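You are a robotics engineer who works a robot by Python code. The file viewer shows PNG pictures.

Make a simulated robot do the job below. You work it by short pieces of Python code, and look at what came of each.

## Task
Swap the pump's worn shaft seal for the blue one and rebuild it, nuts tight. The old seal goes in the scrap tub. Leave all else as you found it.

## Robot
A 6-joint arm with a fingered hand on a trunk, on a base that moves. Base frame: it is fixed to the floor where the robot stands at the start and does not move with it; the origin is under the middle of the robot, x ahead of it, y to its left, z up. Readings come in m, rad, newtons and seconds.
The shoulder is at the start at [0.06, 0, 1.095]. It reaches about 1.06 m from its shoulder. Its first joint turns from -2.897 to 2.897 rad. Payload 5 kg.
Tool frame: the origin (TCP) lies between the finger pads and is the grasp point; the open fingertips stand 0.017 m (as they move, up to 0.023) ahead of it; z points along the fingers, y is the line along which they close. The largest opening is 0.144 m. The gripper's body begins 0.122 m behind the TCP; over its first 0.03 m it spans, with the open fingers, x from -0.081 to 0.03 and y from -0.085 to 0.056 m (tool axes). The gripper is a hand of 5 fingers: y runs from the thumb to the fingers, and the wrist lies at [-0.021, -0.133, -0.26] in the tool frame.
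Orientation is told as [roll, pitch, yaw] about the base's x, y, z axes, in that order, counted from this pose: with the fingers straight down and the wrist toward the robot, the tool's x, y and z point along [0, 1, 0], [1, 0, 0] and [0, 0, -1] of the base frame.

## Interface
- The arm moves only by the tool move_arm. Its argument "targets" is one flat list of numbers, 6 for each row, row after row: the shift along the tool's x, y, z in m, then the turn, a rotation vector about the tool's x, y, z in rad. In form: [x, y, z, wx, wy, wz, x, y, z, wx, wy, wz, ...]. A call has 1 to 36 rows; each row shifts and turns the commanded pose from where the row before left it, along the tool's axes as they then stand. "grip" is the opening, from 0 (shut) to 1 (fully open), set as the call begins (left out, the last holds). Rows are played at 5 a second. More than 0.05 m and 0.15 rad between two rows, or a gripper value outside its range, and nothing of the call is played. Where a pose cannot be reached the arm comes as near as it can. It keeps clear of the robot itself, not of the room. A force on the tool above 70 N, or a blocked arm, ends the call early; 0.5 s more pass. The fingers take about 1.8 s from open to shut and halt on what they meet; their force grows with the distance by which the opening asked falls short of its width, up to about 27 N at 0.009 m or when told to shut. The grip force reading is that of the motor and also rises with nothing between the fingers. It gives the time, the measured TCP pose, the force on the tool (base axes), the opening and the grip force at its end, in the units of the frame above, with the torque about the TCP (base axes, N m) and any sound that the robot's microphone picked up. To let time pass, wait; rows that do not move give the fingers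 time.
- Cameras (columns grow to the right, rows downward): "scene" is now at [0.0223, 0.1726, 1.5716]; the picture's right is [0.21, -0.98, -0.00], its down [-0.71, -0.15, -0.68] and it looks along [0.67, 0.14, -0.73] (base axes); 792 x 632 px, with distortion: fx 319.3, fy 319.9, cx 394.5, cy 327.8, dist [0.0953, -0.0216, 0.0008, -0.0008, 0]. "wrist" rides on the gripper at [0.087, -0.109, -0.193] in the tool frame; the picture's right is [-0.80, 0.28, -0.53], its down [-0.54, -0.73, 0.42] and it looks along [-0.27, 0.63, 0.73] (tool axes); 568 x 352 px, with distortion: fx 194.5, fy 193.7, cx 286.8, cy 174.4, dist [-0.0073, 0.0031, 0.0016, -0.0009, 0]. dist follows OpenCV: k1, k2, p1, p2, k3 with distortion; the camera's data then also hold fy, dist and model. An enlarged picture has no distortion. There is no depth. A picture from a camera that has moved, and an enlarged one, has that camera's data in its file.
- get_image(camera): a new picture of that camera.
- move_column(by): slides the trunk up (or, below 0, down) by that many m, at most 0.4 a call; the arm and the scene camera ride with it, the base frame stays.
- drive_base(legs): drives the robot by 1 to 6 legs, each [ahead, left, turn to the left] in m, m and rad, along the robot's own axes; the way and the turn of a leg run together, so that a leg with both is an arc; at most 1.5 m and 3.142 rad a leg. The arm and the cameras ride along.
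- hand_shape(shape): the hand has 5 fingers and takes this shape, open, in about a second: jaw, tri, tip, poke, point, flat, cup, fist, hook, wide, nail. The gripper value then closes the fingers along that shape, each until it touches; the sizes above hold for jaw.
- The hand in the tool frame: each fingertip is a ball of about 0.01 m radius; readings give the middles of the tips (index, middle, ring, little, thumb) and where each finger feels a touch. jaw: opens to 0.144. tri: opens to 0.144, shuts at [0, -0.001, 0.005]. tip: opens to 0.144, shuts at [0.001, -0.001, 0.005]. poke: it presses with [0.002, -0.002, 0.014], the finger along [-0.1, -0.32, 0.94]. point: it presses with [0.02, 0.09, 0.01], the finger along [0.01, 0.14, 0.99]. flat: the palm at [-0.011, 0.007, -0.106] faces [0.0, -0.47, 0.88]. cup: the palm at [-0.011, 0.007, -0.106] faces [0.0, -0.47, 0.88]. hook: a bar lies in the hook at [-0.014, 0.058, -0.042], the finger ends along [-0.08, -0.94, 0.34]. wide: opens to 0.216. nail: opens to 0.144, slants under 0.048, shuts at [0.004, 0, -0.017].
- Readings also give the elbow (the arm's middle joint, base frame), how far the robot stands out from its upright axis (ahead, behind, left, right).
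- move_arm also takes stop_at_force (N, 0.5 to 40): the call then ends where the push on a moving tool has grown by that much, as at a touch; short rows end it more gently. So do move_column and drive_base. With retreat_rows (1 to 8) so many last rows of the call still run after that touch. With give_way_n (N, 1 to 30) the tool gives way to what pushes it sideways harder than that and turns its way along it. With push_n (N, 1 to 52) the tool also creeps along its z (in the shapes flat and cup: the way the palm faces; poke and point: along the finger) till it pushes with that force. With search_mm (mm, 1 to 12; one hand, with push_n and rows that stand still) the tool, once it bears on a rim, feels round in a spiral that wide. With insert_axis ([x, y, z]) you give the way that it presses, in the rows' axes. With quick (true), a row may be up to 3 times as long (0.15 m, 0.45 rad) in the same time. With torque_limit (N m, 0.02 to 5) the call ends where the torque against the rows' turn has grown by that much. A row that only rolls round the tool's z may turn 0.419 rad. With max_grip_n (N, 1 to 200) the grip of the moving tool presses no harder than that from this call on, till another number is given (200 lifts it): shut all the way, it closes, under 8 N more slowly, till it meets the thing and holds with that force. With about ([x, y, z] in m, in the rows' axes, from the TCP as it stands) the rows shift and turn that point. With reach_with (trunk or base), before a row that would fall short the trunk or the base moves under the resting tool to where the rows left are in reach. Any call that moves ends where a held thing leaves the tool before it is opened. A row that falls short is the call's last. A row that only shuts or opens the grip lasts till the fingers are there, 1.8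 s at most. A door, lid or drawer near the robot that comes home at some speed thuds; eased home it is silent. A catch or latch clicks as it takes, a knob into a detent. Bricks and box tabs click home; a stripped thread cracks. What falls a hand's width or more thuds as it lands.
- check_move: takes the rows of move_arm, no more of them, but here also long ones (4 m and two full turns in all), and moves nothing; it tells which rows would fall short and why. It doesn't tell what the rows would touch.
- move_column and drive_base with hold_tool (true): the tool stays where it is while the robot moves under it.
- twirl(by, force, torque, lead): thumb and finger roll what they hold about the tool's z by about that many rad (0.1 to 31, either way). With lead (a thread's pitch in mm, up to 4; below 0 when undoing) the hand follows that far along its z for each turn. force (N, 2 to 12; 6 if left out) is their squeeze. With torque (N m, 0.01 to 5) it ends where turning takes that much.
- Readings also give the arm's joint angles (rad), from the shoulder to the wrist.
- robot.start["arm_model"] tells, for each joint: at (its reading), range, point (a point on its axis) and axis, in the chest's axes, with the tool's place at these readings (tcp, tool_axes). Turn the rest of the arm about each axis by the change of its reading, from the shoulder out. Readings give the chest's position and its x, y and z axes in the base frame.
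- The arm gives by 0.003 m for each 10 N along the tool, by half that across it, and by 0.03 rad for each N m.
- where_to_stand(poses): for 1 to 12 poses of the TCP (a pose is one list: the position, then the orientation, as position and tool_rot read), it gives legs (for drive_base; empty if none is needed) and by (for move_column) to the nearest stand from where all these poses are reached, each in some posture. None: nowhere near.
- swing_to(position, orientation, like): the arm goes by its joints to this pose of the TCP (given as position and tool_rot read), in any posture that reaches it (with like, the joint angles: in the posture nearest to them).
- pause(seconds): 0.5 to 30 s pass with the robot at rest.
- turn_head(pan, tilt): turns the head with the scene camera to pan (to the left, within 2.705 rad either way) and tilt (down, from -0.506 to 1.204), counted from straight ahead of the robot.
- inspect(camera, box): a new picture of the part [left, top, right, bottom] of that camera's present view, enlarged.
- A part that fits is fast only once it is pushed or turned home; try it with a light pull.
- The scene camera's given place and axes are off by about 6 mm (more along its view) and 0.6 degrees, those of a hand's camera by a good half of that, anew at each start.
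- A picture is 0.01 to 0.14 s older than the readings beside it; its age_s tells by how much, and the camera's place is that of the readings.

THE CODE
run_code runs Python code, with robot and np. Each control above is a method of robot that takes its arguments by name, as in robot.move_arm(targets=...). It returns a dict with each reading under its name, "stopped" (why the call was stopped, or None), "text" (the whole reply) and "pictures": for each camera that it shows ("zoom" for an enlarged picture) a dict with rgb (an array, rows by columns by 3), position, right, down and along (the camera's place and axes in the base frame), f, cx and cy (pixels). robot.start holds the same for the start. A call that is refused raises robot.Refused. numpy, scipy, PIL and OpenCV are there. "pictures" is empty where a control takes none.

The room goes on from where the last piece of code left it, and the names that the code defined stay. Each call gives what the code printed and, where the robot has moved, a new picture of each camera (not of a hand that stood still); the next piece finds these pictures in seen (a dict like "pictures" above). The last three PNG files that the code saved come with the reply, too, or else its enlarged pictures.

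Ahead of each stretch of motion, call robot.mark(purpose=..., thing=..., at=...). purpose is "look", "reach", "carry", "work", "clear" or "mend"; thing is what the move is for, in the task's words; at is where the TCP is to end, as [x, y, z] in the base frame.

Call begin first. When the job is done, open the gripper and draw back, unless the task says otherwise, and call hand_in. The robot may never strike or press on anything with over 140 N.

Request:
begin()

```text
The code runs in /workdir/runs/start0.
time: 0.0
position: [0.4101, -0.3077, 1.2676]
tool_rot: [0.0, -0.001, 0.001]
ft_force: [-0.7, -0.6, 0.3]
ft_torque: [0.01, -0.01, 0.0]
finger_gap: 0.1436
grasp_force: 0.0
shape: jaw
fingertips: [[0.0097, 0.081, 0.0045], [-0.0161, 0.0817, 0.0061], [-0.0386, 0.0829, 0.0001], [-0.0605, 0.0797, -0.0256], [-0.0004, -0.0831, 0.0026]]
joint angles: [0.99, -0.141, 0.0, 1.618, 0.086, 1.566, -1.497]
elbow: [0.0521, 0.0057, 1.4528]
trunk travel left (down, up): [-0.504, 0.086]
robot x, y, heading: [0.0007, -0.0002, -0.0]
stands out: [0.518, 0.319, 0.319, 0.397]
chest position: [0.0002, -0.0002, 1.0962]
chest axes: [[1.0, 0.0, -0.0002], [0.0, 1.0, 0.0003], [0.0002, -0.0003, 1.0]]
head pan, tilt: [0.208, 0.817]
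at 0 s; pictures: scene, wrist
```

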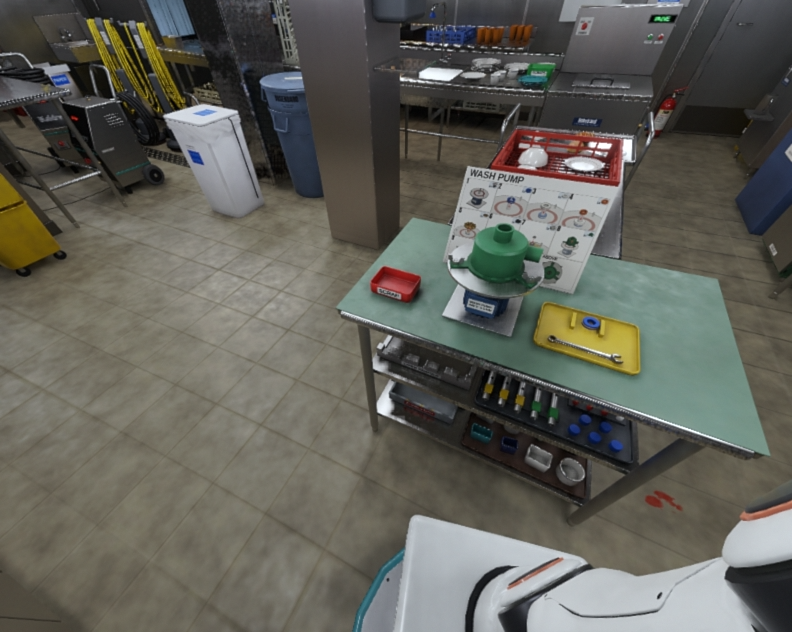

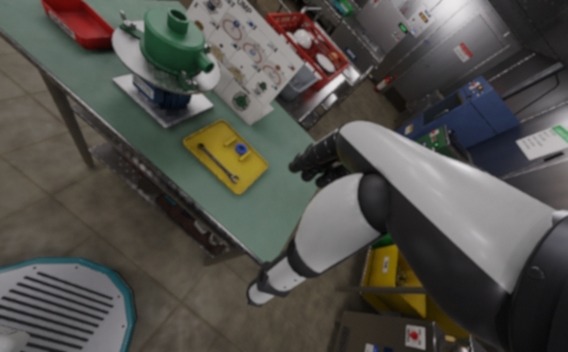

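```python
print(robot.start.keys())
print(robot.start["arm_model"])
from PIL import Image
def save(p,name):
    Image.fromarray(p['rgb']).save(name)
r=robot.inspect(camera="scene", box=[440,155,630,305]); z1=r['pictures']['zoom']; save(z1,'a.png')
print({k:v for k,v in z1.items() if k!='rgb'}, z1['rgb'].shape)
r=robot.inspect(camera="scene", box=[435,215,565,340]); z2=r['pictures']['zoom']; save(z2,'b.png')
r=robot.inspect(camera="scene", box=[525,285,655,385]); z3=r['pictures']['zoom']; save(z3,'c.png')
print({k:v for k,v in robot.start['pictures']['scene'].items() if k!='rgb'})
```

```text
dict_keys(['stopped', 'text', 'time', 'position', 'tool_rot', 'ft_force', 'ft_torque', 'finger_gap', 'grasp_force', 'shape', 'fingertips', 'joint angles', 'elbow', 'trunk travel left (down, up)', 'robot x, y, heading', 'stands out', 'chest position', 'chest axes', 'head pan, tilt', 'pictures', 'arm_model'])
{'at': [0.98925, -0.14137, 0.0, 1.61775, 0.08465, 1.56573, -1.49732], 'range': [[-2.86234, 2.86234], [-1.46608, 2.05949], [0.0, 0.0], [0.03491, 2.56563], [-2.86234, 2.86234], [-2.86234, 2.86234], [-3.00197, 3.00197]], 'point': [[0.0598, 0.0003, -0.1714], [0.0598, 0.0003, 0.0003], [0.0515, 0.0128, 0.1053], [0.0536, 0.0097, 0.356], [0.1233, -0.0964, 0.4074], [0.2759, -0.3285, 0.4338], [0.318, -0.3285, 0.3779]], 'axis': [[0.0002, -0.0003, -1.0], [0.8356, 0.5493, 0.0], [0.0, 0.0, 0.0], [0.8356, 0.5493, 0.0], [0.5468, -0.8319, 0.0947], [0.9907, 0.0637, 0.1203], [0.6019, -0.0006, -0.7986]], 'slides': [False, False, False, False, False, False, False], 'tcp': [0.4092, -0.3074, 0.1736], 'tool_axes': [[0.0, 1.0, -0.0007], [1.0, 0.0, 0.0001], [0.0001, -0.0007, -1.0]]}
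{'position': array([0.0223, 0.1726, 1.5716]), 'right': array([ 2.058e-01, -9.786e-01, -3.000e-04]), 'down': array([-0.7138, -0.1499, -0.6841]), 'along': array([ 0.6695,  0.141 , -0.7293]), 'f': 1380.0, 'cx': -189.2, 'cy': 727.1, 'age_s': 0.077} (632, 792, 3)
{'position': array([0.0223, 0.1726, 1.5716]), 'right': array([ 2.058e-01, -9.786e-01, -3.000e-04]), 'down': array([-0.7138, -0.1499, -0.6841]), 'along': array([ 0.6695,  0.141 , -0.7293]), 'f': 319.3, 'cx': 394.5, 'cy': 327.8, 'fy': 319.9, 'dist': array([ 0.0953, -0.0216,  0.0008, -0.0008,  0.    ]), 'model': 'radial', 'age_s': 0.077}
at 0 s; pictures: a.png, b.png, c.png
```

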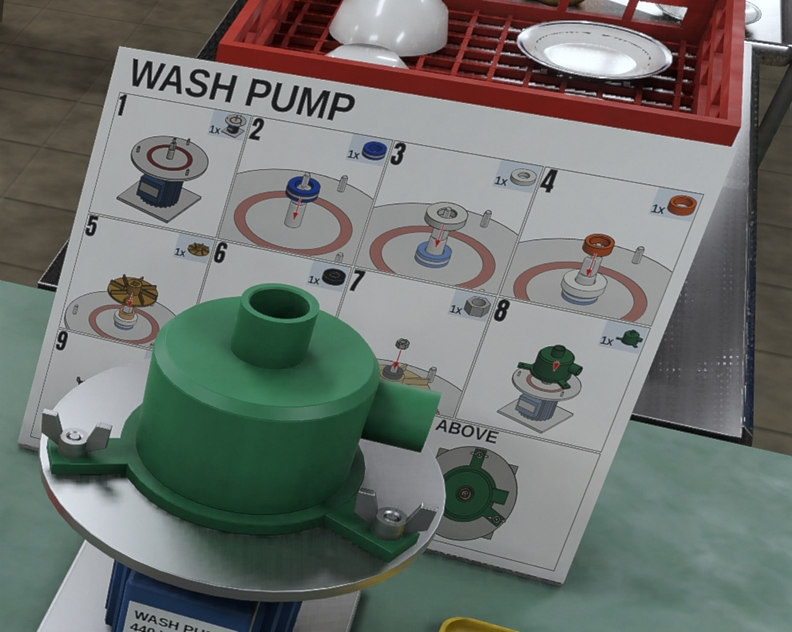

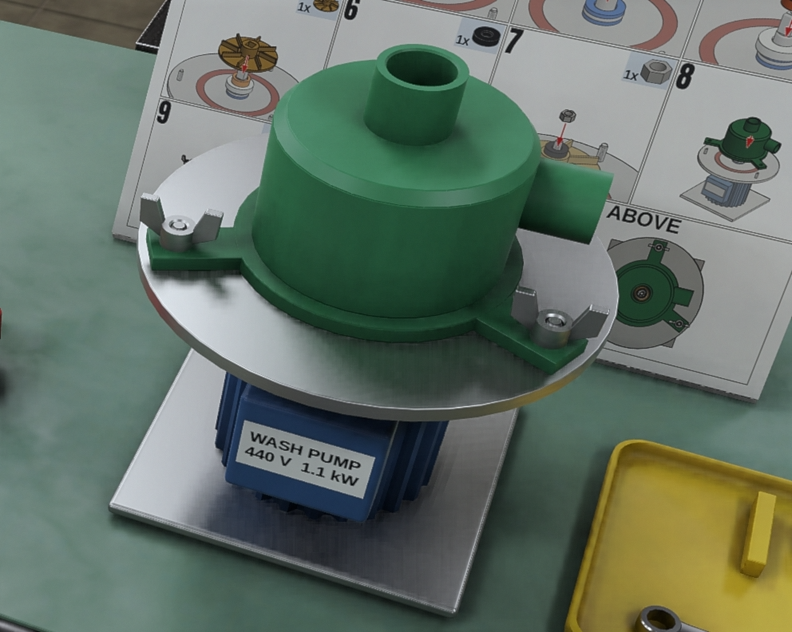

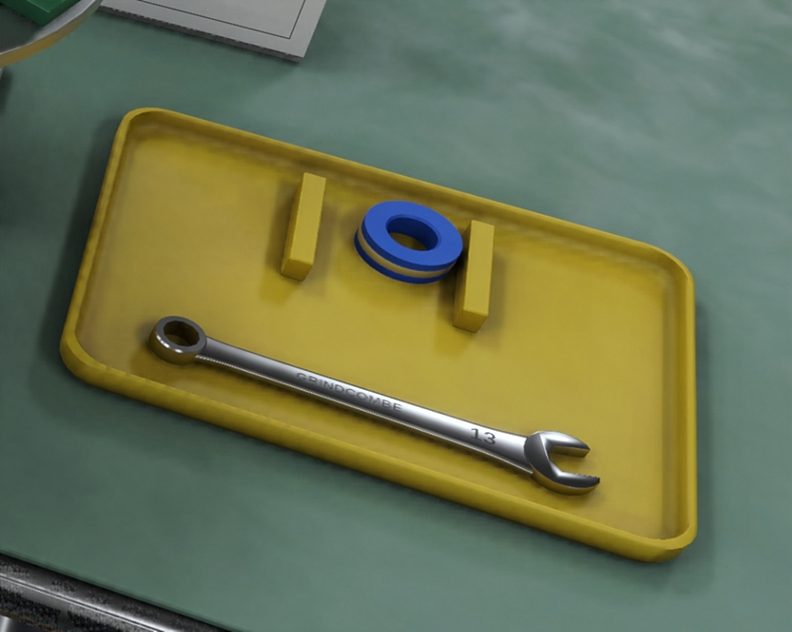

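```python
r=robot.inspect(camera="scene", box=[455,175,535,240]); save(r['pictures']['zoom'],'a.png')
r=robot.inspect(camera="scene", box=[525,185,615,250]); save(r['pictures']['zoom'],'b.png')
r=robot.inspect(camera="scene", box=[520,225,600,295]); save(r['pictures']['zoom'],'c.png')
```

```text
at 0 s; pictures: a.png, b.png, c.png
```

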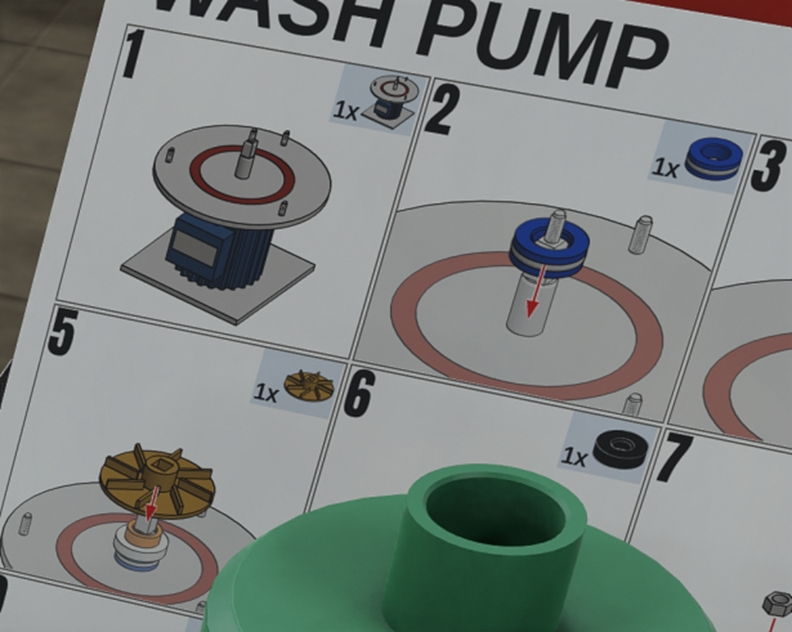

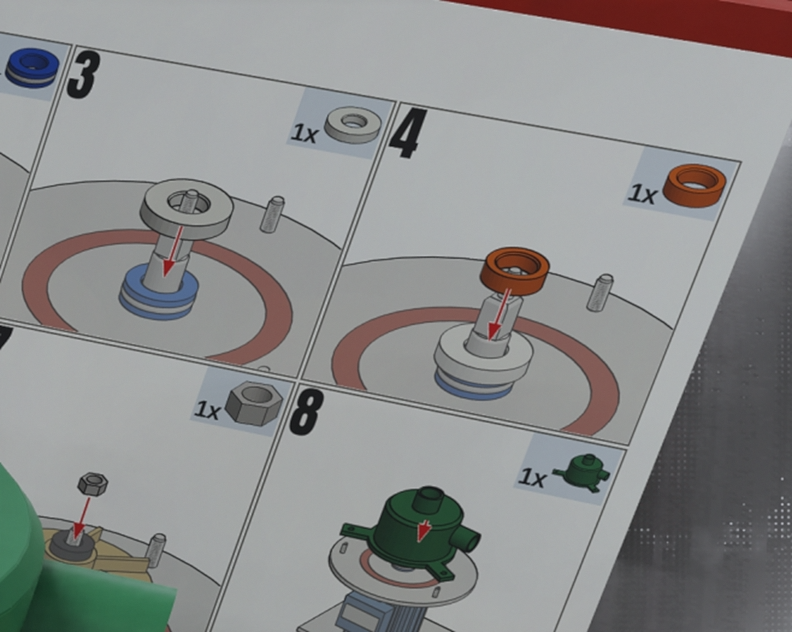

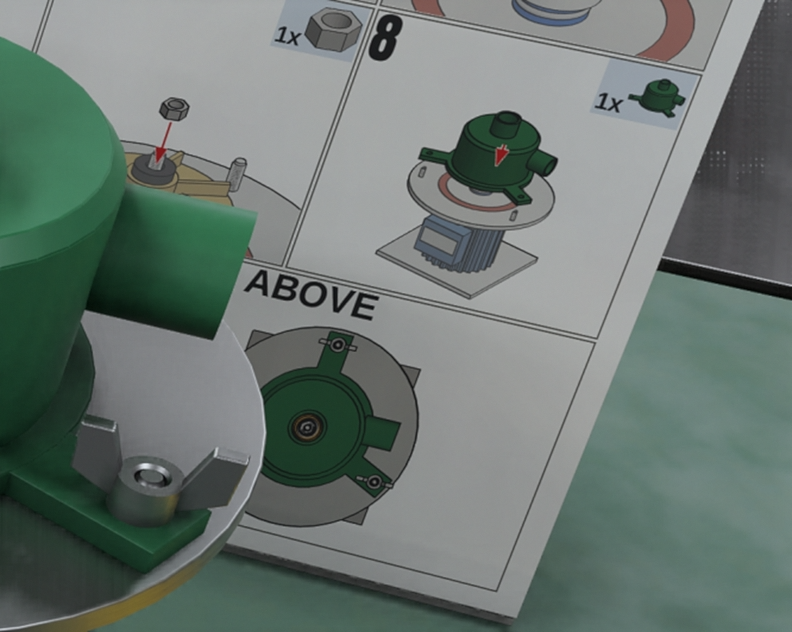

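```python
r=robot.inspect(camera="wrist", box=[95,0,245,130]); w1=r['pictures']['zoom']; save(w1,'a.png')
print({k:v for k,v in w1.items() if k!='rgb'}, w1['rgb'].shape)
r=robot.inspect(camera="wrist", box=[170,110,290,200]); w2=r['pictures']['zoom']; save(w2,'b.png')
print({k:v for k,v in w2.items() if k!='rgb'}, w2['rgb'].shape)
r=robot.inspect(camera="scene", box=[330,230,450,330]); z4=r['pictures']['zoom']; save(z4,'c.png')
print({k:v for k,v in z2.items() if k!='rgb'})
print({k:v for k,v in z3.items() if k!='rgb'})
```

```text
{'position': array([ 0.3007, -0.2198,  1.4624]), 'right': array([ 0.2839, -0.7968,  0.5334]), 'down': array([-0.726 , -0.5419, -0.4234]), 'along': array([ 0.6264, -0.267 , -0.7324]), 'f': 517.6, 'cx': 595.5, 'cy': 469.8, 'age_s': 0.076} (351, 568, 3)
{'position': array([ 0.3007, -0.2198,  1.4624]), 'right': array([ 0.2839, -0.7968,  0.5334]), 'down': array([-0.726 , -0.5419, -0.4234]), 'along': array([ 0.6264, -0.267 , -0.7324]), 'f': 753.1, 'cx': 504.2, 'cy': 251.5, 'age_s': 0.076} (351, 568, 3)
{'position': array([0.0223, 0.1726, 1.5716]), 'right': array([ 2.058e-01, -9.786e-01, -3.000e-04]), 'down': array([-0.7138, -0.1499, -0.6841]), 'along': array([ 0.6695,  0.141 , -0.7293]), 'f': 1635.0, 'cx': -133.3, 'cy': 569.8, 'age_s': 0.077}
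{'position': array([0.0223, 0.1726, 1.5716]), 'right': array([ 2.058e-01, -9.786e-01, -3.000e-04]), 'down': array([-0.7138, -0.1499, -0.6841]), 'along': array([ 0.6695,  0.141 , -0.7293]), 'f': 2054.8, 'cx': -817.1, 'cy': 271.1, 'age_s': 0.077}
at 0 s; pictures: a.png, b.png, c.png
```

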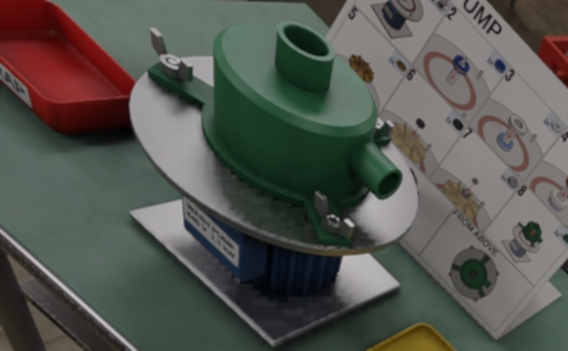

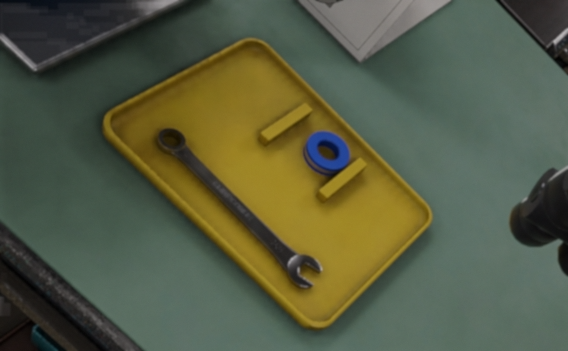

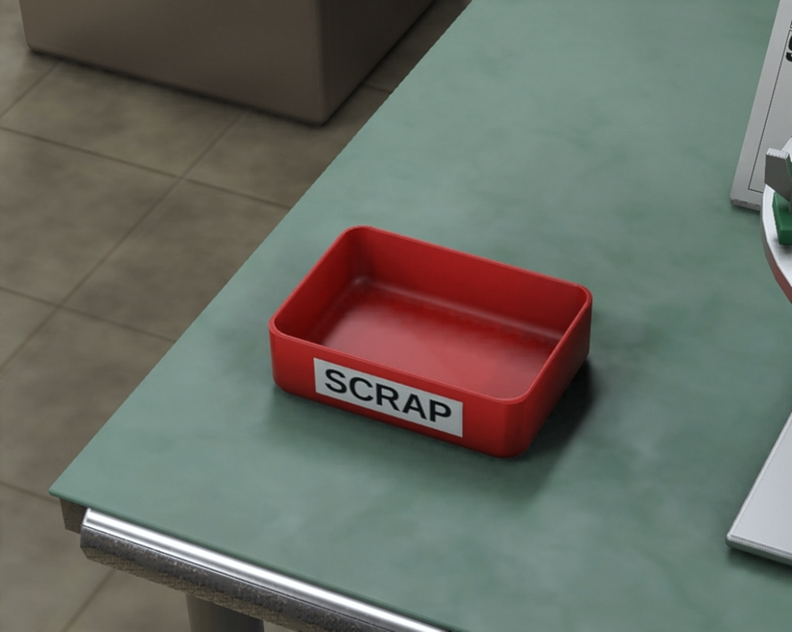

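```python
import cv2
from scipy.spatial.transform import Rotation as Rot
def ray(p,u,v):
    if 'dist' in p:
        K=np.array([[p['f'],0,p['cx']],[0,p.get('fy',p['f']),p['cy']],[0,0,1]])
        x,y=cv2.undistortPoints(np.array([[[u,v]]],float),K,np.array(p['dist']))[0,0]
    else:
        x=(u-p['cx'])/p['f']; y=(v-p['cy'])/p['f']
    d=np.array(p['along'])+x*np.array(p['right'])+y*np.array(p['down'])
    return np.array(p['position']), d/np.linalg.norm(d)
def onz(p,u,v,z):
    o,d=ray(p,u,v); return o+d*(z-o[2])/d[2]
def proj(p,X):
    X=np.atleast_2d(X)-np.array(p['position'])
    c=np.stack([X@np.array(p['right']),X@np.array(p['down']),X@np.array(p['along'])],1)
    if 'dist' in p:
        K=np.array([[p['f'],0,p['cx']],[0,p.get('fy',p['f']),p['cy']],[0,0,1]])
        return cv2.projectPoints(c,np.zeros(3),np.zeros(3),K,np.array(p['dist']))[0][:,0]
    return np.stack([p['cx']+p['f']*c[:,0]/c[:,2],p['cy']+p['f']*c[:,1]/c[:,2]],1)
def tri(*obs):
    A=np.zeros((3,3));b=np.zeros(3);R=[]
    for p,u,v in obs:
        o,d=ray(p,u,v);M=np.eye(3)-np.outer(d,d);A+=M;b+=M@o;R.append((o,M))
    X=np.linalg.solve(A,b)
    return X.round(4),[round(float(np.linalg.norm(M@(X-o))),4) for o,M in R]
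np.set_printoptions(suppress=True,precision=4,linewidth=160)
print('inlet top',tri((z2,422,67),(w1,305,41)))
print('nutL',tri((z2,177,225),(w1,173,62)))
print('nutR',tri((z2,555,321),(w1,335,221)))
print('base FL',tri((z2,110,507),(w1,131,213)))
print('base FR',tri((z2,455,610),(w1,273,341)))
print('seal',tri((z3,412,230),(w2,328,151)))
print('ring',tri((z3,180,331),(w2,171,138)))
print('rib1',tri((z3,296,262),(w2,263,135)),tri((z3,315,176),(w2,307,106)))
print('rib2',tri((z3,472,314),(w2,323,191)),tri((z3,483,223),(w2,362,161)))
```

```text
inlet top (array([0.7738, 0.0584, 1.1629]), [0.0017, 0.0017])
nutL (array([0.7556, 0.1612, 1.0711]), [0.0009, 0.0009])
nutR (array([ 0.7107, -0.0256,  1.0719]), [0.0016, 0.0016])
base FL (array([0.7024, 0.1735, 0.9137]), [0.0005, 0.0005])
base FR (array([ 0.6557, -0.0145,  0.9212]), [0.0005, 0.0005])
seal (array([ 0.7429, -0.2241,  0.9282]), [0.0033, 0.0033])
ring (array([ 0.6655, -0.1195,  0.925 ]), [0.0021, 0.0021])
rib1 (array([ 0.7177, -0.173 ,  0.9254]), [0.0015, 0.0015]) (array([ 0.7708, -0.1877,  0.9288]), [0.0021, 0.0021])
rib2 (array([ 0.7008, -0.2401,  0.9268]), [0.0007, 0.0007]) (array([ 0.7527, -0.254 ,  0.9303]), [0.0025, 0.0025])
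at 0 s; pictures: none, as the robot has not moved
```

```python
S0=robot.start['pictures']['scene']
for n,(u,v) in dict(FL=(338,307),FR=(768,453),BL=(413,218),BR=(718,280)).items(): print(n,onz(S0,u,v,0.912))
for n,(u,v) in dict(tubFL=(270,325),tubFR=(520,402),tubBL=(357,226),tubBR=(593,290)).items(): print(n,onz(z4,u,v,0.955))
for n,(u,v) in dict(trayFL=(58,360),trayFR=(690,555),trayBL=(130,105),trayBR=(697,258)).items(): print(n,onz(z3,u,v,0.925))
for n,(u,v) in dict(sheetL=(18,447),sheetR=(563,584)).items(): print(n,onz(z1,u,v,0.912))
r=robot.inspect(camera="scene", box=[442,248,472,272]); zl=r['pictures']['zoom']; save(zl,'a.png'); print(zl['f'])
r=robot.inspect(camera="scene", box=[512,266,542,290]); zr=r['pictures']['zoom']; save(zr,'b.png')
# rectified top view of table
def topview(p,z,x0,x1,y0,y1,s=1000):
    xs=np.arange(x1,x0,-1/s); ys=np.arange(y1,y0,-1/s)
    Y,X=np.meshgrid(ys,xs); P=np.stack([X.ravel(),Y.ravel(),np.full(X.size,z)],1)
    uv=proj(p,P).reshape(X.shape+(2,)).astype(np.float32)
    return cv2.remap(p['rgb'],uv[...,0],uv[...,1],cv2.INTER_CUBIC)
Image.fromarray(topview(S0,0.915,0.3,1.3,-0.8,0.6,700)).save('c.png')
```

```text
FL [0.6767 0.4839 0.912 ]
FR [ 0.4515 -0.4819  0.912 ]
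BL [1.2488 0.3528 0.912 ]
BR [ 1.0276 -0.6263  0.912 ]
tubFL [0.7618 0.4038 0.955 ]
tubFR [0.7311 0.2767 0.955 ]
tubBL [0.8477 0.3811 0.955 ]
tubBR [0.8205 0.2564 0.955 ]
trayFL [ 0.641  -0.0678  0.925 ]
trayFR [ 0.5887 -0.2962  0.925 ]
trayBL [ 0.8108 -0.1132  0.925 ]
trayBR [ 0.7585 -0.3438  0.925 ]
sheetL [0.9665 0.2    0.912 ]
sheetR [ 0.8794 -0.2049  0.912 ]
5255.3
at 0 s; pictures: a.png, b.png, c.png
```

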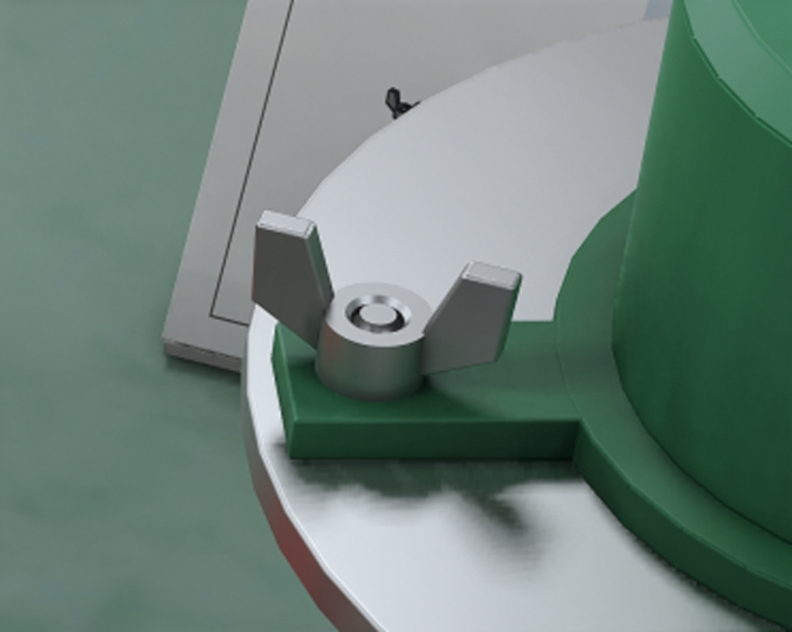

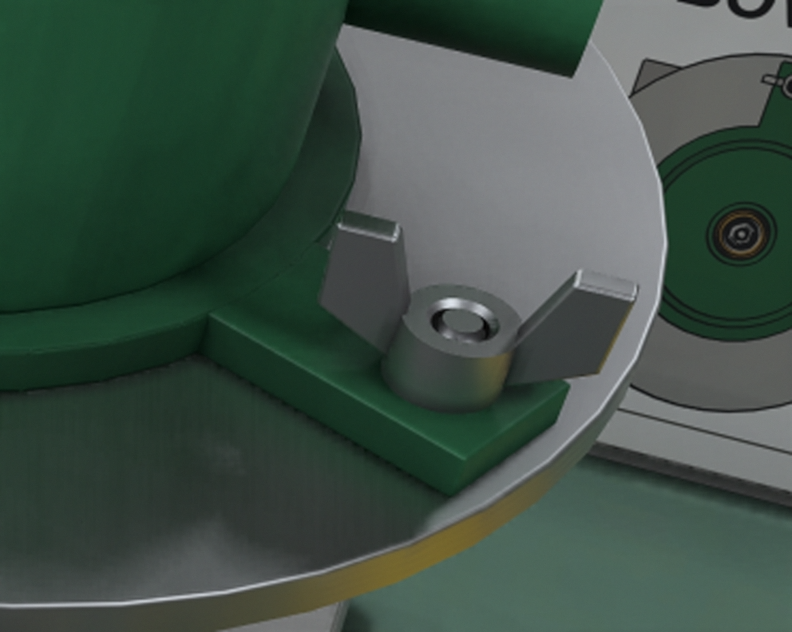

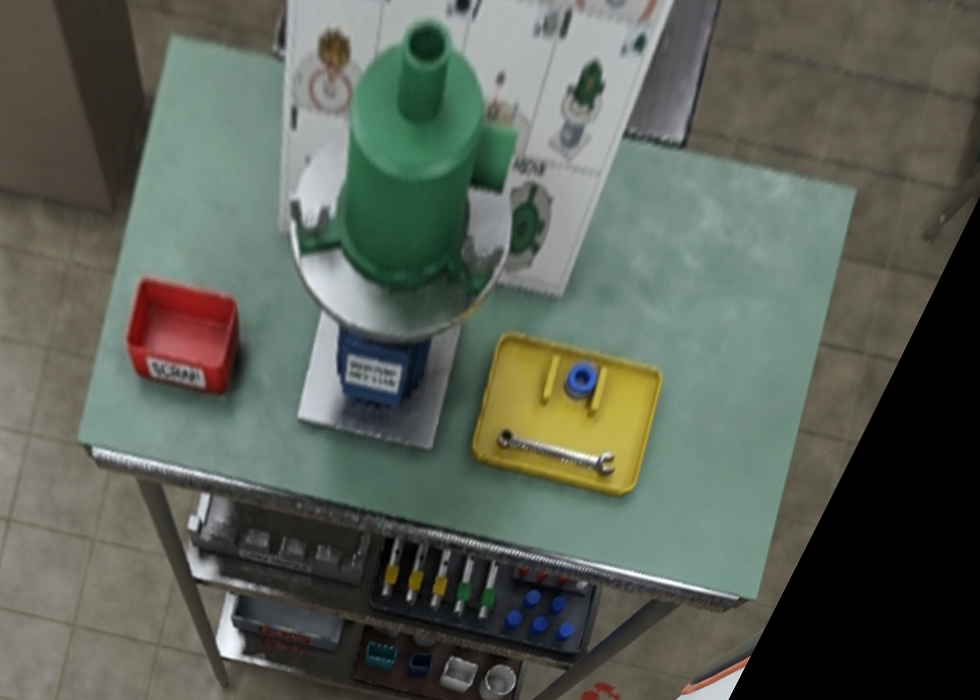

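```python
from scipy.optimize import least_squares
AM=robot.start['arm_model']
R0=np.array([[0,1,0],[1,0,0],[0,0,-1.]]).T
def rpy2R(rpy): return Rot.from_euler('xyz',rpy).as_matrix()@R0
def R2rpy(R): return Rot.from_matrix(R@R0.T).as_euler('xyz')
def fk(q):
    T=np.eye(4); pts=[]
    for i in range(7):
        a=np.array(AM['axis'][i],float); p=np.array(AM['point'][i])
        pts.append(T[:3,:3]@p+T[:3,3])
        if np.linalg.norm(a)<.5: continue
        a/=np.linalg.norm(a)
        R=Rot.from_rotvec(a*(q[i]-AM['at'][i])).as_matrix(); M=np.eye(4); M[:3,:3]=R; M[:3,3]=p-R@p; T=T@M
    return T[:3,:3]@np.array(AM['tcp'])+T[:3,3], T[:3,:3]@np.array(AM['tool_axes']).T, np.array(pts)
RNG=np.array(AM['range'])
idx=[0,1,3,4,5,6]
def ik(P,R,q0,chest=(0,0,1.096),head=0):
    C=Rot.from_euler('z',head).as_matrix()
    Pc=C.T@(np.array(P)-np.array(chest)); Rc=C.T@R
    def f(x):
        q=np.zeros(7); q[idx]=x; p,r,_=fk(q)
        return np.r_[(p-Pc),0.3*Rot.from_matrix(r@Rc.T).as_rotvec()]
    s=least_squares(f,np.clip(np.array(q0)[idx],RNG[idx,0]+1e-3,RNG[idx,1]-1e-3),bounds=(RNG[idx,0],RNG[idx,1]))
    q=np.zeros(7); q[idx]=s.x
    return q,np.linalg.norm(s.fun)
# sheet
A=onz(z1,18,447,0.914);B=onz(z1,563,584,0.914);e=(B-A)/np.linalg.norm(B-A)
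for (u,v),Q in (((121,46),A),((735,143),B)):
    o,d=ray(z1,u,v); t=((Q-o)@e)/(d@e); print('sheet top',o+t*d)
# circle fits
def fitcircle(obs,x0):
    def f(x):
        out=[]
        for p,pts in obs:
            for u,v in pts:
                X=onz(p,u,v,x[2]); out.append(np.hypot(X[0]-x[0],X[1]-x[1])-x[3])
        return out
    s=least_squares(f,x0); return s.x,np.abs(s.fun).max()
print('plate',fitcircle([(z2,[(138,255),(150,290),(200,350),(300,398),(400,408),(500,397),(580,362),(619,295),(600,250),(160,185),(230,140)]),(w1,[(130,100),(150,70),(200,57),(140,135),(180,185),(260,232),(340,249),(400,238),(417,205),(405,165)])],[.77,.06,1.05,.12]))
print('nut3',onz(w1,381,125,1.075))
print(robot.start['text'][:1500])
```

```text
sheet top [1.1141 0.1675 1.1712]
sheet top [ 1.0286 -0.2364  1.1726]
plate (array([0.7774, 0.0588, 1.0512, 0.1237]), np.float64(0.004268975656300647))
nut3 [0.8733 0.025  1.075 ]
time: 0.0
position: [0.4101, -0.3077, 1.2676]
tool_rot: [0.0, -0.001, 0.001]
ft_force: [-0.7, -0.6, 0.3]
ft_torque: [0.01, -0.01, 0.0]
finger_gap: 0.1436
grasp_force: 0.0
shape: jaw
fingertips: [[0.0097, 0.081, 0.0045], [-0.0161, 0.0817, 0.0061], [-0.0386, 0.0829, 0.0001], [-0.0605, 0.0797, -0.0256], [-0.0004, -0.0831, 0.0026]]
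joint angles: [0.99, -0.141, 0.0, 1.618, 0.086, 1.566, -1.497]
elbow: [0.0521, 0.0057, 1.4528]
trunk travel left (down, up): [-0.504, 0.086]
robot x, y, heading: [0.0007, -0.0002, -0.0]
stands out: [0.518, 0.319, 0.319, 0.397]
chest position: [0.0002, -0.0002, 1.0962]
chest axes: [[1.0, 0.0, -0.0002], [0.0, 1.0, 0.0003], [0.0002, -0.0003, 1.0]]
head pan, tilt: [0.208, 0.817]
at 0 s; pictures: none, as the robot has not moved
```

```python
TH=np.radians(-13.1)
nA=np.array([np.cos(TH),np.sin(TH),0]); nB=np.array([-np.sin(TH),np.cos(TH),0])
def ab(a,b,z=0): return a*nA+b*nB+np.array([0,0,z])
def toab(P): return np.array([P[0]*nA[0]+P[1]*nA[1],P[0]*nB[0]+P[1]*nB[1]])
sites=dict(pump=(0.742,0.233,1.07),nL=(0.70,0.33,1.07),nR=(0.698,0.136,1.07),nB=(0.845,0.222,1.07),tray=(0.73,-0.04,0.925),cov=(0.72,-0.27,1.02),scrap=(0.695,0.5,0.98))
def yawrange(P,chest,head,y0=0):
    q0,e=ik(P,rpy2R([0,0,head+y0]),[0,0.3,0,1.3,0,1.3,-1.5],chest,head)
    res=[]
    for sgn in(-1,1):
        q=q0.copy(); last=None
        for y in np.arange(0,300,10):
            q2,e=ik(P,rpy2R([0,0,head+y0+sgn*np.radians(y)]),q,chest,head)
            if e>1e-3 or np.abs(q2-q).max()>0.8: break
            q=q2; last=sgn*y+np.degrees(head+y0)
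        res.append(None if last is None else round(last))
    return res,q0.round(2)
for ar,br,cz in [(0.18,0.15,1.096),(0.18,0.15,1.17),(0.18,0.25,1.17)]:
    print(ar,br,cz)
    for k,s in sites.items():
        print('  ',k,*yawrange(ab(*s),ab(ar,br,cz),TH))
```

```text
0.18 0.15 1.096
   pump [-223, 107] [-0.16 -0.17  0.    2.13 -0.35  0.63  0.13]
   nL [-213, 117] [-0.45 -0.2   0.    2.16 -0.65  0.74  0.56]
   nR [-233, 97] [ 0.11 -0.3   0.    2.25 -0.04  0.64 -0.36]
   nB [-143, 107] [-0.11  0.11  0.    1.83 -0.29  0.65  0.02]
   tray [-33, 87] [ 0.54  0.15  0.    2.18  0.84  0.45 -1.47]
   cov [-183, 57] [ 0.9   0.39  0.    1.6   0.42  0.99 -1.55]
   scrap [-193, 137] [-0.8   0.17  0.    2.   -0.99  0.75  1.17]
0.18 0.15 1.17
   pump [-223, 107] [-0.17 -0.08  0.    2.24 -0.39  0.41  0.3 ]
   nL [-213, 127] [-0.45 -0.11  0.    2.27 -0.76  0.54  0.81]
   nR [-233, 97] [ 0.11 -0.21  0.    2.37  0.09  0.4  -0.37]
   nB [-153, 107] [-0.11  0.19  0.    1.93 -0.28  0.45  0.13]
   tray [-33, 87] [ 0.54  0.31  0.    2.21  1.33  0.36 -1.95]
   cov [-203, 57] [ 0.9   0.47  0.    1.67  0.56  0.85 -1.66]
   scrap [-193, 17] [-0.8   0.29  0.    2.05 -1.15  0.62  1.45]
0.18 0.25 1.17
   pump [-233, 97] [ 0.1  -0.09  0.    2.25  0.09  0.4  -0.36]
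   nL [-223, 107] [-0.18 -0.2   0.    2.36 -0.41  0.42  0.32]
   nR [-243, 87] [ 0.4  -0.14  0.    2.3   0.45  0.51 -0.99]
   nB [-173, 97] [ 0.1   0.19  0.    1.93  0.06  0.44 -0.35]
   tray [-133, 77] [ 0.72  0.43  0.    2.02  1.06  0.51 -1.89]
   cov [-173, 37] [ 1.    0.69  0.    1.32  0.44  1.04 -1.67]
   scrap [-203, 7] [-0.62  0.14  0.    2.26 -1.21  0.47  1.45]
at 0 s; pictures: none, as the robot has not moved
```

```python
def show(r,keys=('time','position','tool_rot','ft_force','ft_torque','finger_gap','grasp_force','joint angles','stopped')):
    print({k:r.get(k) for k in keys})
robot.mark(purpose="reach",thing="pump",at=[0.53,-0.287,1.268])
r=robot.drive_base(legs=[[0.1865,0.130,-0.229]])
print(r['text'])
r=robot.turn_head(pan=-0.25,tilt=0.80)
print(r['text'])
```

```text
time: 2.0
position: [0.5282, -0.2884, 1.2679]
tool_rot: [-0.001, 0.0, -0.233]
ft_force: [0.1, 0.0, 0.2]
ft_torque: [0.02, 0.01, 0.0]
finger_gap: 0.1436
grasp_force: 0.0
shape: jaw
fingertips: [[0.0097, 0.081, 0.0045], [-0.0161, 0.0817, 0.0061], [-0.0386, 0.0829, 0.0001], [-0.0605, 0.0797, -0.0256], [-0.0004, -0.0831, 0.0026]]
joint angles: [0.99, -0.141, 0.0, 1.618, 0.086, 1.566, -1.497]
elbow: [0.2556, 0.1049, 1.4492]
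trunk travel left (down, up): [-0.504, 0.086]
robot x, y, heading: [0.2036, 0.1057, -0.232]
stands out: [0.517, 0.319, 0.319, 0.397]
chest position: [0.2007, 0.1055, 1.0955]
chest axes: [[0.9732, -0.2301, -0.0003], [0.2301, 0.9732, 0.0003], [0.0002, -0.0003, 1.0]]
head pan, tilt: [0.208, 0.817]
time: 3.3
position: [0.5282, -0.2883, 1.2679]
tool_rot: [-0.001, 0.0, -0.233]
ft_force: [0.3, 0.4, -0.6]
ft_torque: [0.04, -0.02, 0.03]
finger_gap: 0.1436
grasp_force: 0.1
shape: jaw
fingertips: [[0.0097, 0.081, 0.0045], [-0.0161, 0.0817, 0.0061], [-0.0386, 0.0829, 0.0001], [-0.0605, 0.0797, -0.0256], [-0.0004, -0.0831, 0.0026]]
joint angles: [0.99, -0.141, 0.0, 1.618, 0.086, 1.566, -1.497]
elbow: [0.2556, 0.1049, 1.4492]
trunk travel left (down, up): [-0.504, 0.086]
robot x, y, heading: [0.2036, 0.1058, -0.232]
stands out: [0.517, 0.319, 0.319, 0.397]
chest position: [0.2006, 0.1055, 1.0955]
chest axes: [[0.9732, -0.23, -0.0002], [0.23, 0.9732, 0.0003], [0.0001, -0.0004, 1.0]]
head pan, tilt: [-0.248, 0.799]
at 3 s; pictures: scene, wrist
```

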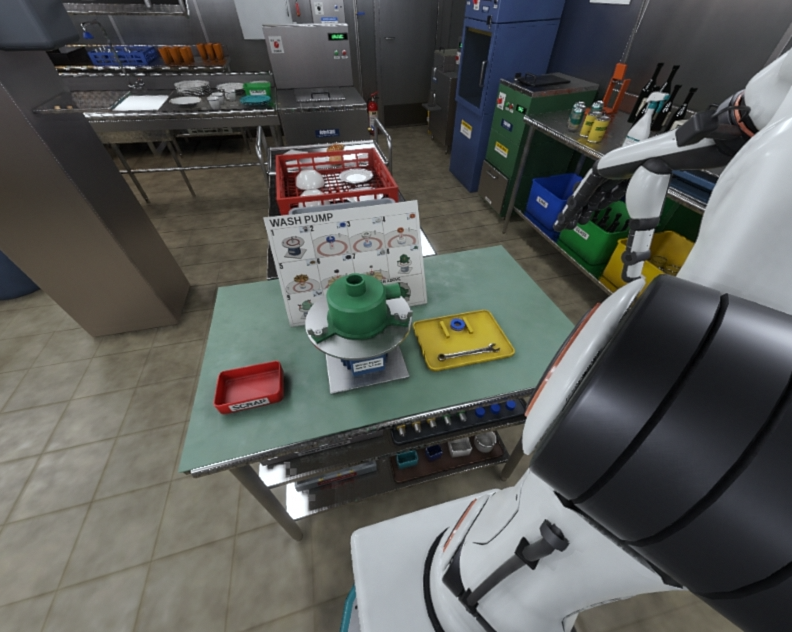

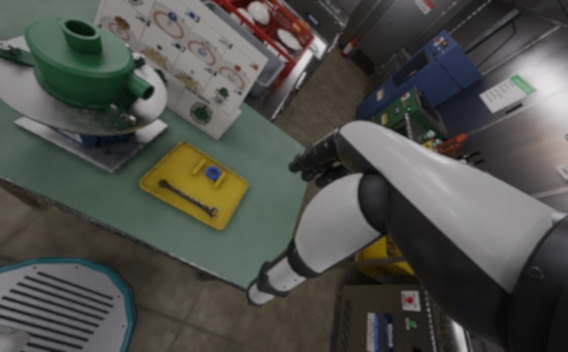

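```python
def zoom(cam,box,name=None):
    p=robot.inspect(camera=cam,box=[int(round(b)) for b in box])['pictures']['zoom']
    if name: save(p,name)
    return p
def zat(cam,P,w,name=None,base=None):
    b=base or robot.get_image(camera=cam)['pictures'][cam]
    u,v=proj(b,P)[0]; H,W=b['rgb'].shape[:2]; h=w*H/W
    l=min(max(u-w/2,0),W-w); t=min(max(v-h/2,0),H-h)
    return zoom(cam,[l,t,l+w,t+h],name)
S1=seen['scene']; W1=seen['wrist']; r1=r
print({k:v for k,v in S1.items() if k!='rgb'})
p1=zoom('scene',[295,265,425,368],'a.png')
h1=zoom('scene',[540,80,792,290],'b.png')
pw1=zoom('wrist',[0,10,190,150],'c.png')
```

```text
{'position': array([0.2537, 0.232 , 1.573 ]), 'right': array([-0.4613, -0.8872, -0.0002]), 'down': array([-0.6365,  0.3311, -0.6966]), 'along': array([ 0.6181, -0.3212, -0.7175]), 'f': 319.3, 'cx': 394.5, 'cy': 327.8, 'fy': 319.9, 'dist': array([ 0.0953, -0.0216,  0.0008, -0.0008,  0.    ]), 'model': 'radial', 'age_s': 0.086}
at 3 s; pictures: a.png, b.png, c.png
```

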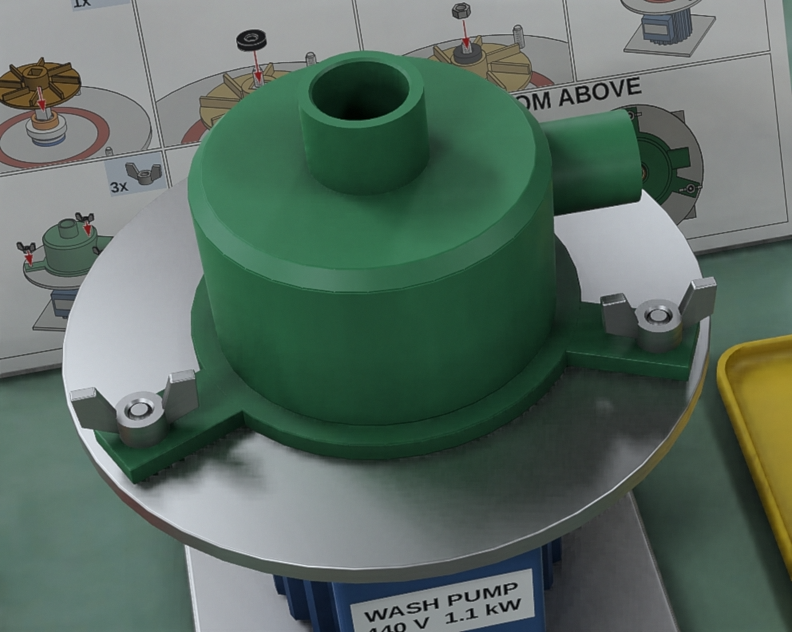

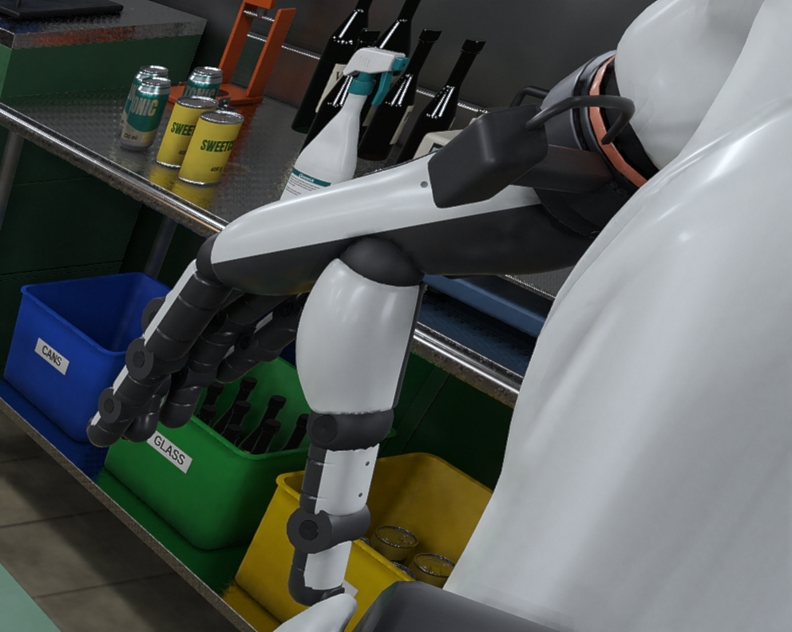

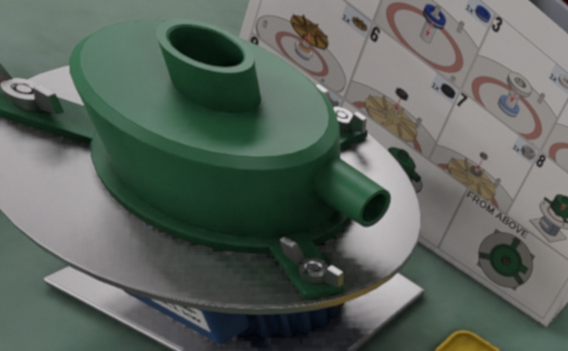

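```python
def pose(r): return np.array(r['position']), rpy2R(r['tool_rot'])
def tips(r):
    P,R=pose(r); return np.array(r['fingertips'])@R.T+P
def overlay(p,pts,rad=None,name='o.png',lines=None,scale=1):
    im=np.ascontiguousarray(p['rgb'].copy())
    if scale!=1: im=cv2.resize(im,None,fx=scale,fy=scale,interpolation=cv2.INTER_CUBIC)
    def T(uv): return (((np.array(uv)+0.5)*scale-0.5)*16).round().astype(int)
    if pts is not None:
      for X in np.atleast_2d(pts):
        uv=proj(p,X)[0]; cv2.circle(im,tuple(T(uv)),24,(255,0,0),-1,cv2.LINE_AA,4)
        if rad:
            d=X-p['position']; d/=np.linalg.norm(d); e1=np.cross(d,[0,0.3,1]); e1/=np.linalg.norm(e1); e2=np.cross(d,e1)
            t=np.linspace(0,2*np.pi,40); C=X+rad*(np.outer(np.cos(t),e1)+np.outer(np.sin(t),e2))
            cv2.polylines(im,[T(proj(p,C))],True,(255,255,0),1,cv2.LINE_AA,4)
    for L in (lines or []):
        cv2.polylines(im,[T(proj(p,np.array(L)))],False,(255,0,255),1,cv2.LINE_AA,4)
    if name: Image.fromarray(im).save(name)
    return im
def circ(c,r,n=60):
    t=np.linspace(0,2*np.pi,n); return np.array(c)+r*np.stack([np.cos(t),np.sin(t),0*t],1)
h2=zoom('scene',[545,180,675,290])
overlay(h2,tips(r1),0.01,'a.png')
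hw=zoom('wrist',[200,130,400,320])
overlay(hw,tips(r1),0.01,'b.png',scale=1.5)
print('inlet',tri((z2,422,67),(p1,362,88)),tri((w1,305,41),(pw1,203,46)))
print('nutL',tri((z2,177,225),(p1,140,409)),tri((w1,173,62),(pw1,20,88)))
print('nutR',tri((z2,555,321),(p1,659,315)),tri((w1,335,221),(pw1,315,267)))
print('nutB',tri((w1,381,125),(pw1,343,115)))
```

```text
inlet (array([0.7575, 0.0613, 1.1736]), [0.0001, 0.0001]) (array([0.7729, 0.0588, 1.1615]), [0.0005, 0.0005])
nutL (array([0.7365, 0.1611, 1.0856]), [0.0007, 0.0007]) (array([0.7508, 0.1585, 1.0743]), [0.001, 0.001])
nutR (array([ 0.6986, -0.0214,  1.0825]), [0.0001, 0.0001]) (array([ 0.7111, -0.0246,  1.0693]), [0.0007, 0.0007])
nutB (array([0.8736, 0.0277, 1.0749]), [0.0024, 0.0024])
at 3 s; pictures: a.png, b.png
```

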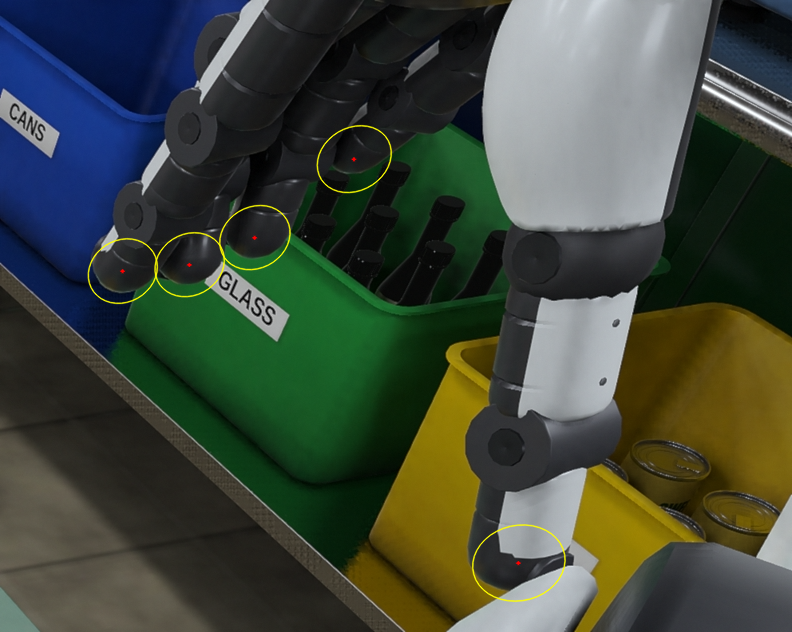

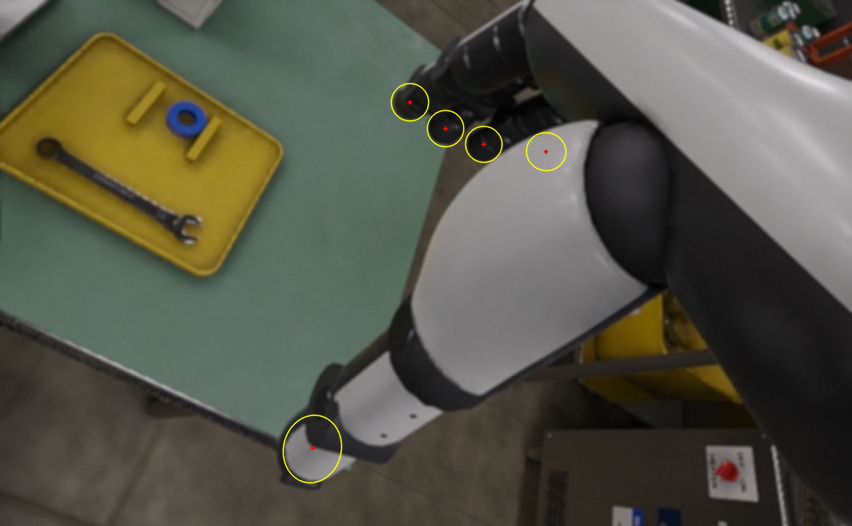

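```python
from scipy.spatial.transform import Slerp
class St: pass
st=St(); st.P=np.array(r1['position']); st.R=rpy2R(r1['tool_rot']); st.r=r1
def Ryaw(deg): return rpy2R([0,0,np.radians(deg)])
def rows_for(poses,P0=None,R0_=None):
    P=st.P.copy() if P0 is None else P0; R=st.R.copy() if R0_ is None else R0_; out=[]
    for Pn,Rn in poses:
        out.append(np.r_[R.T@(np.array(Pn)-P),Rot.from_matrix(R.T@Rn).as_rotvec()]); P=np.array(Pn); R=Rn
    return np.array(out)
def seg(P0,Ra,P1,Rb,dp=0.035,dr=0.13,n=None):
    P0=np.array(P0,float);P1=np.array(P1,float)
    rv=Rot.from_matrix(Rb@Ra.T).as_rotvec()
    n=n or max(1,int(np.ceil(max(np.linalg.norm(P1-P0)/dp,np.linalg.norm(rv)/dr))))
    return [(P0+(P1-P0)*k/n,Rot.from_rotvec(rv*k/n).as_matrix()@Ra) for k in range(1,n+1)]
def path(wps,dp=0.035,dr=0.13):
    P,R=st.P,st.R; out=[]
    for w in wps:
        Pn=np.array(w[0],float); Rn=R if len(w)<2 or w[1] is None else w[1]
        out+=seg(P,R,Pn,Rn,w[2] if len(w)>2 else dp,dr); P,R=Pn,Rn
    return out
LOG=[]
def play(poses,**kw):
    r=None
    for i in range(0,len(poses),36):
        ch=poses[i:i+36]
        rows=rows_for(ch)
        r=robot.move_arm(targets=[float(x) for x in rows.ravel()],**kw); st.r=r; LOG.append(r)
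        Pm,Rm=pose(r)
        if r['stopped'] or 'push_n' in kw or 'give_way_n' in kw:
            st.P,st.R=Pm,Rm
            if r['stopped']: break
        else: st.P,st.R=np.array(ch[-1][0]),ch[-1][1]
    return r
def go(*wps,dp=0.035,dr=0.13,**kw): return play(path(wps,dp,dr),**kw)
def chk(*wps):
    P,R=st.P,st.R; ps=[]
    for w in wps:
        R=R if len(w)<2 or w[1] is None else w[1]; ps.append((np.array(w[0],float),R))
    c=robot.check_move(targets=[float(x) for x in rows_for(ps).ravel()]); return c['text']
tgt=[0.66,-0.07,1.19]
print(chk((tgt,Ryaw(-20))))
robot.mark(purpose="reach",thing="right wing nut",at=tgt)
r=robot.hand_shape(shape="tip"); print(r['fingertips'])
r=go((tgt,Ryaw(-20)),grip=0.25); print(r['text'])
```

```text
every row is in reach
fingertips at the last pose, as now bent (base frame): [[0.739, -0.088, 1.185], [0.732, -0.112, 1.184], [0.725, -0.134, 1.19], [0.714, -0.154, 1.216], [0.582, -0.041, 1.187]]
[[0.0004, 0.081, 0.0041], [-0.0131, -0.0047, -0.061], [-0.0356, -0.0104, -0.0746], [-0.0518, -0.0125, -0.0796], [-0.0004, -0.0831, 0.0026]]
time: 6.8
position: [0.6603, -0.0681, 1.1902]
tool_rot: [-0.004, -0.001, -0.348]
ft_force: [-0.1, 0.3, -0.8]
ft_torque: [0.0, 0.05, 0.02]
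finger_gap: 0.0359
grasp_force: 0.0
shape: tip
fingertips: [[0.0009, 0.0244, 0.0061], [-0.0119, -0.004, -0.0686], [-0.0351, -0.01, -0.0789], [-0.0517, -0.0115, -0.0876], [0.001, -0.0271, 0.0039]]
joint angles: [0.23, -0.426, 0.0, 2.051, -0.19, 1.025, -0.419]
elbow: [0.1621, 0.1419, 1.4327]
joints allow a turn about the tool's z of: [2.269, -1.92]
trunk travel left (down, up): [-0.504, 0.086]
robot x, y, heading: [0.2036, 0.1058, -0.232]
stands out: [0.553, 0.319, 0.319, 0.319]
chest position: [0.201, 0.1075, 1.0956]
chest axes: [[0.9732, -0.23, -0.0002], [0.23, 0.9732, -0.0003], [0.0002, 0.0002, 1.0]]
head pan, tilt: [-0.248, 0.799]
at 7 s; pictures: scene, wrist
```

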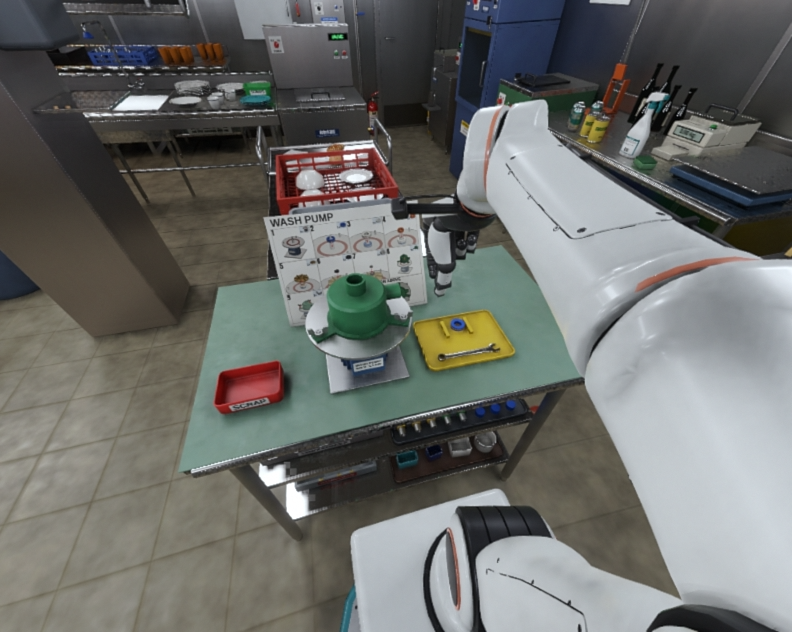

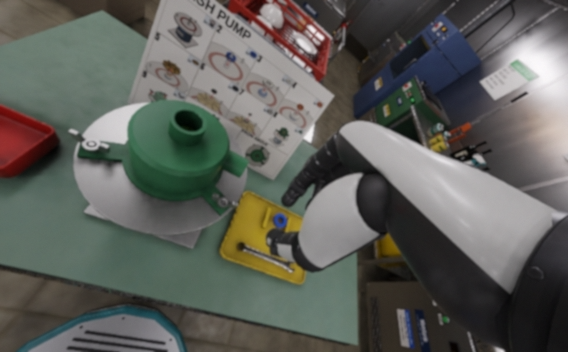

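```python
S2=seen['scene']; W2=seen['wrist']; r2=r
print({k:v for k,v in S2.items() if k!='rgb'})
h3=zoom('scene',[385,185,525,305]); overlay(h3,tips(r2),0.01,'a.png')
pw2=zoom('wrist',[60,90,260,240],'b.png')
hw2=zoom('wrist',[200,120,400,290]); overlay(hw2,tips(r2),0.01,'c.png',scale=1.5)
```

```text
{'position': array([0.2538, 0.2328, 1.573 ]), 'right': array([-0.4615, -0.8872,  0.0003]), 'down': array([-0.6365,  0.3308, -0.6967]), 'along': array([ 0.618 , -0.3217, -0.7173]), 'f': 319.3, 'cx': 394.5, 'cy': 327.8, 'fy': 319.9, 'dist': array([ 0.0953, -0.0216,  0.0008, -0.0008,  0.    ]), 'model': 'radial', 'age_s': 0.081}
at 7 s; pictures: a.png, b.png, c.png
```

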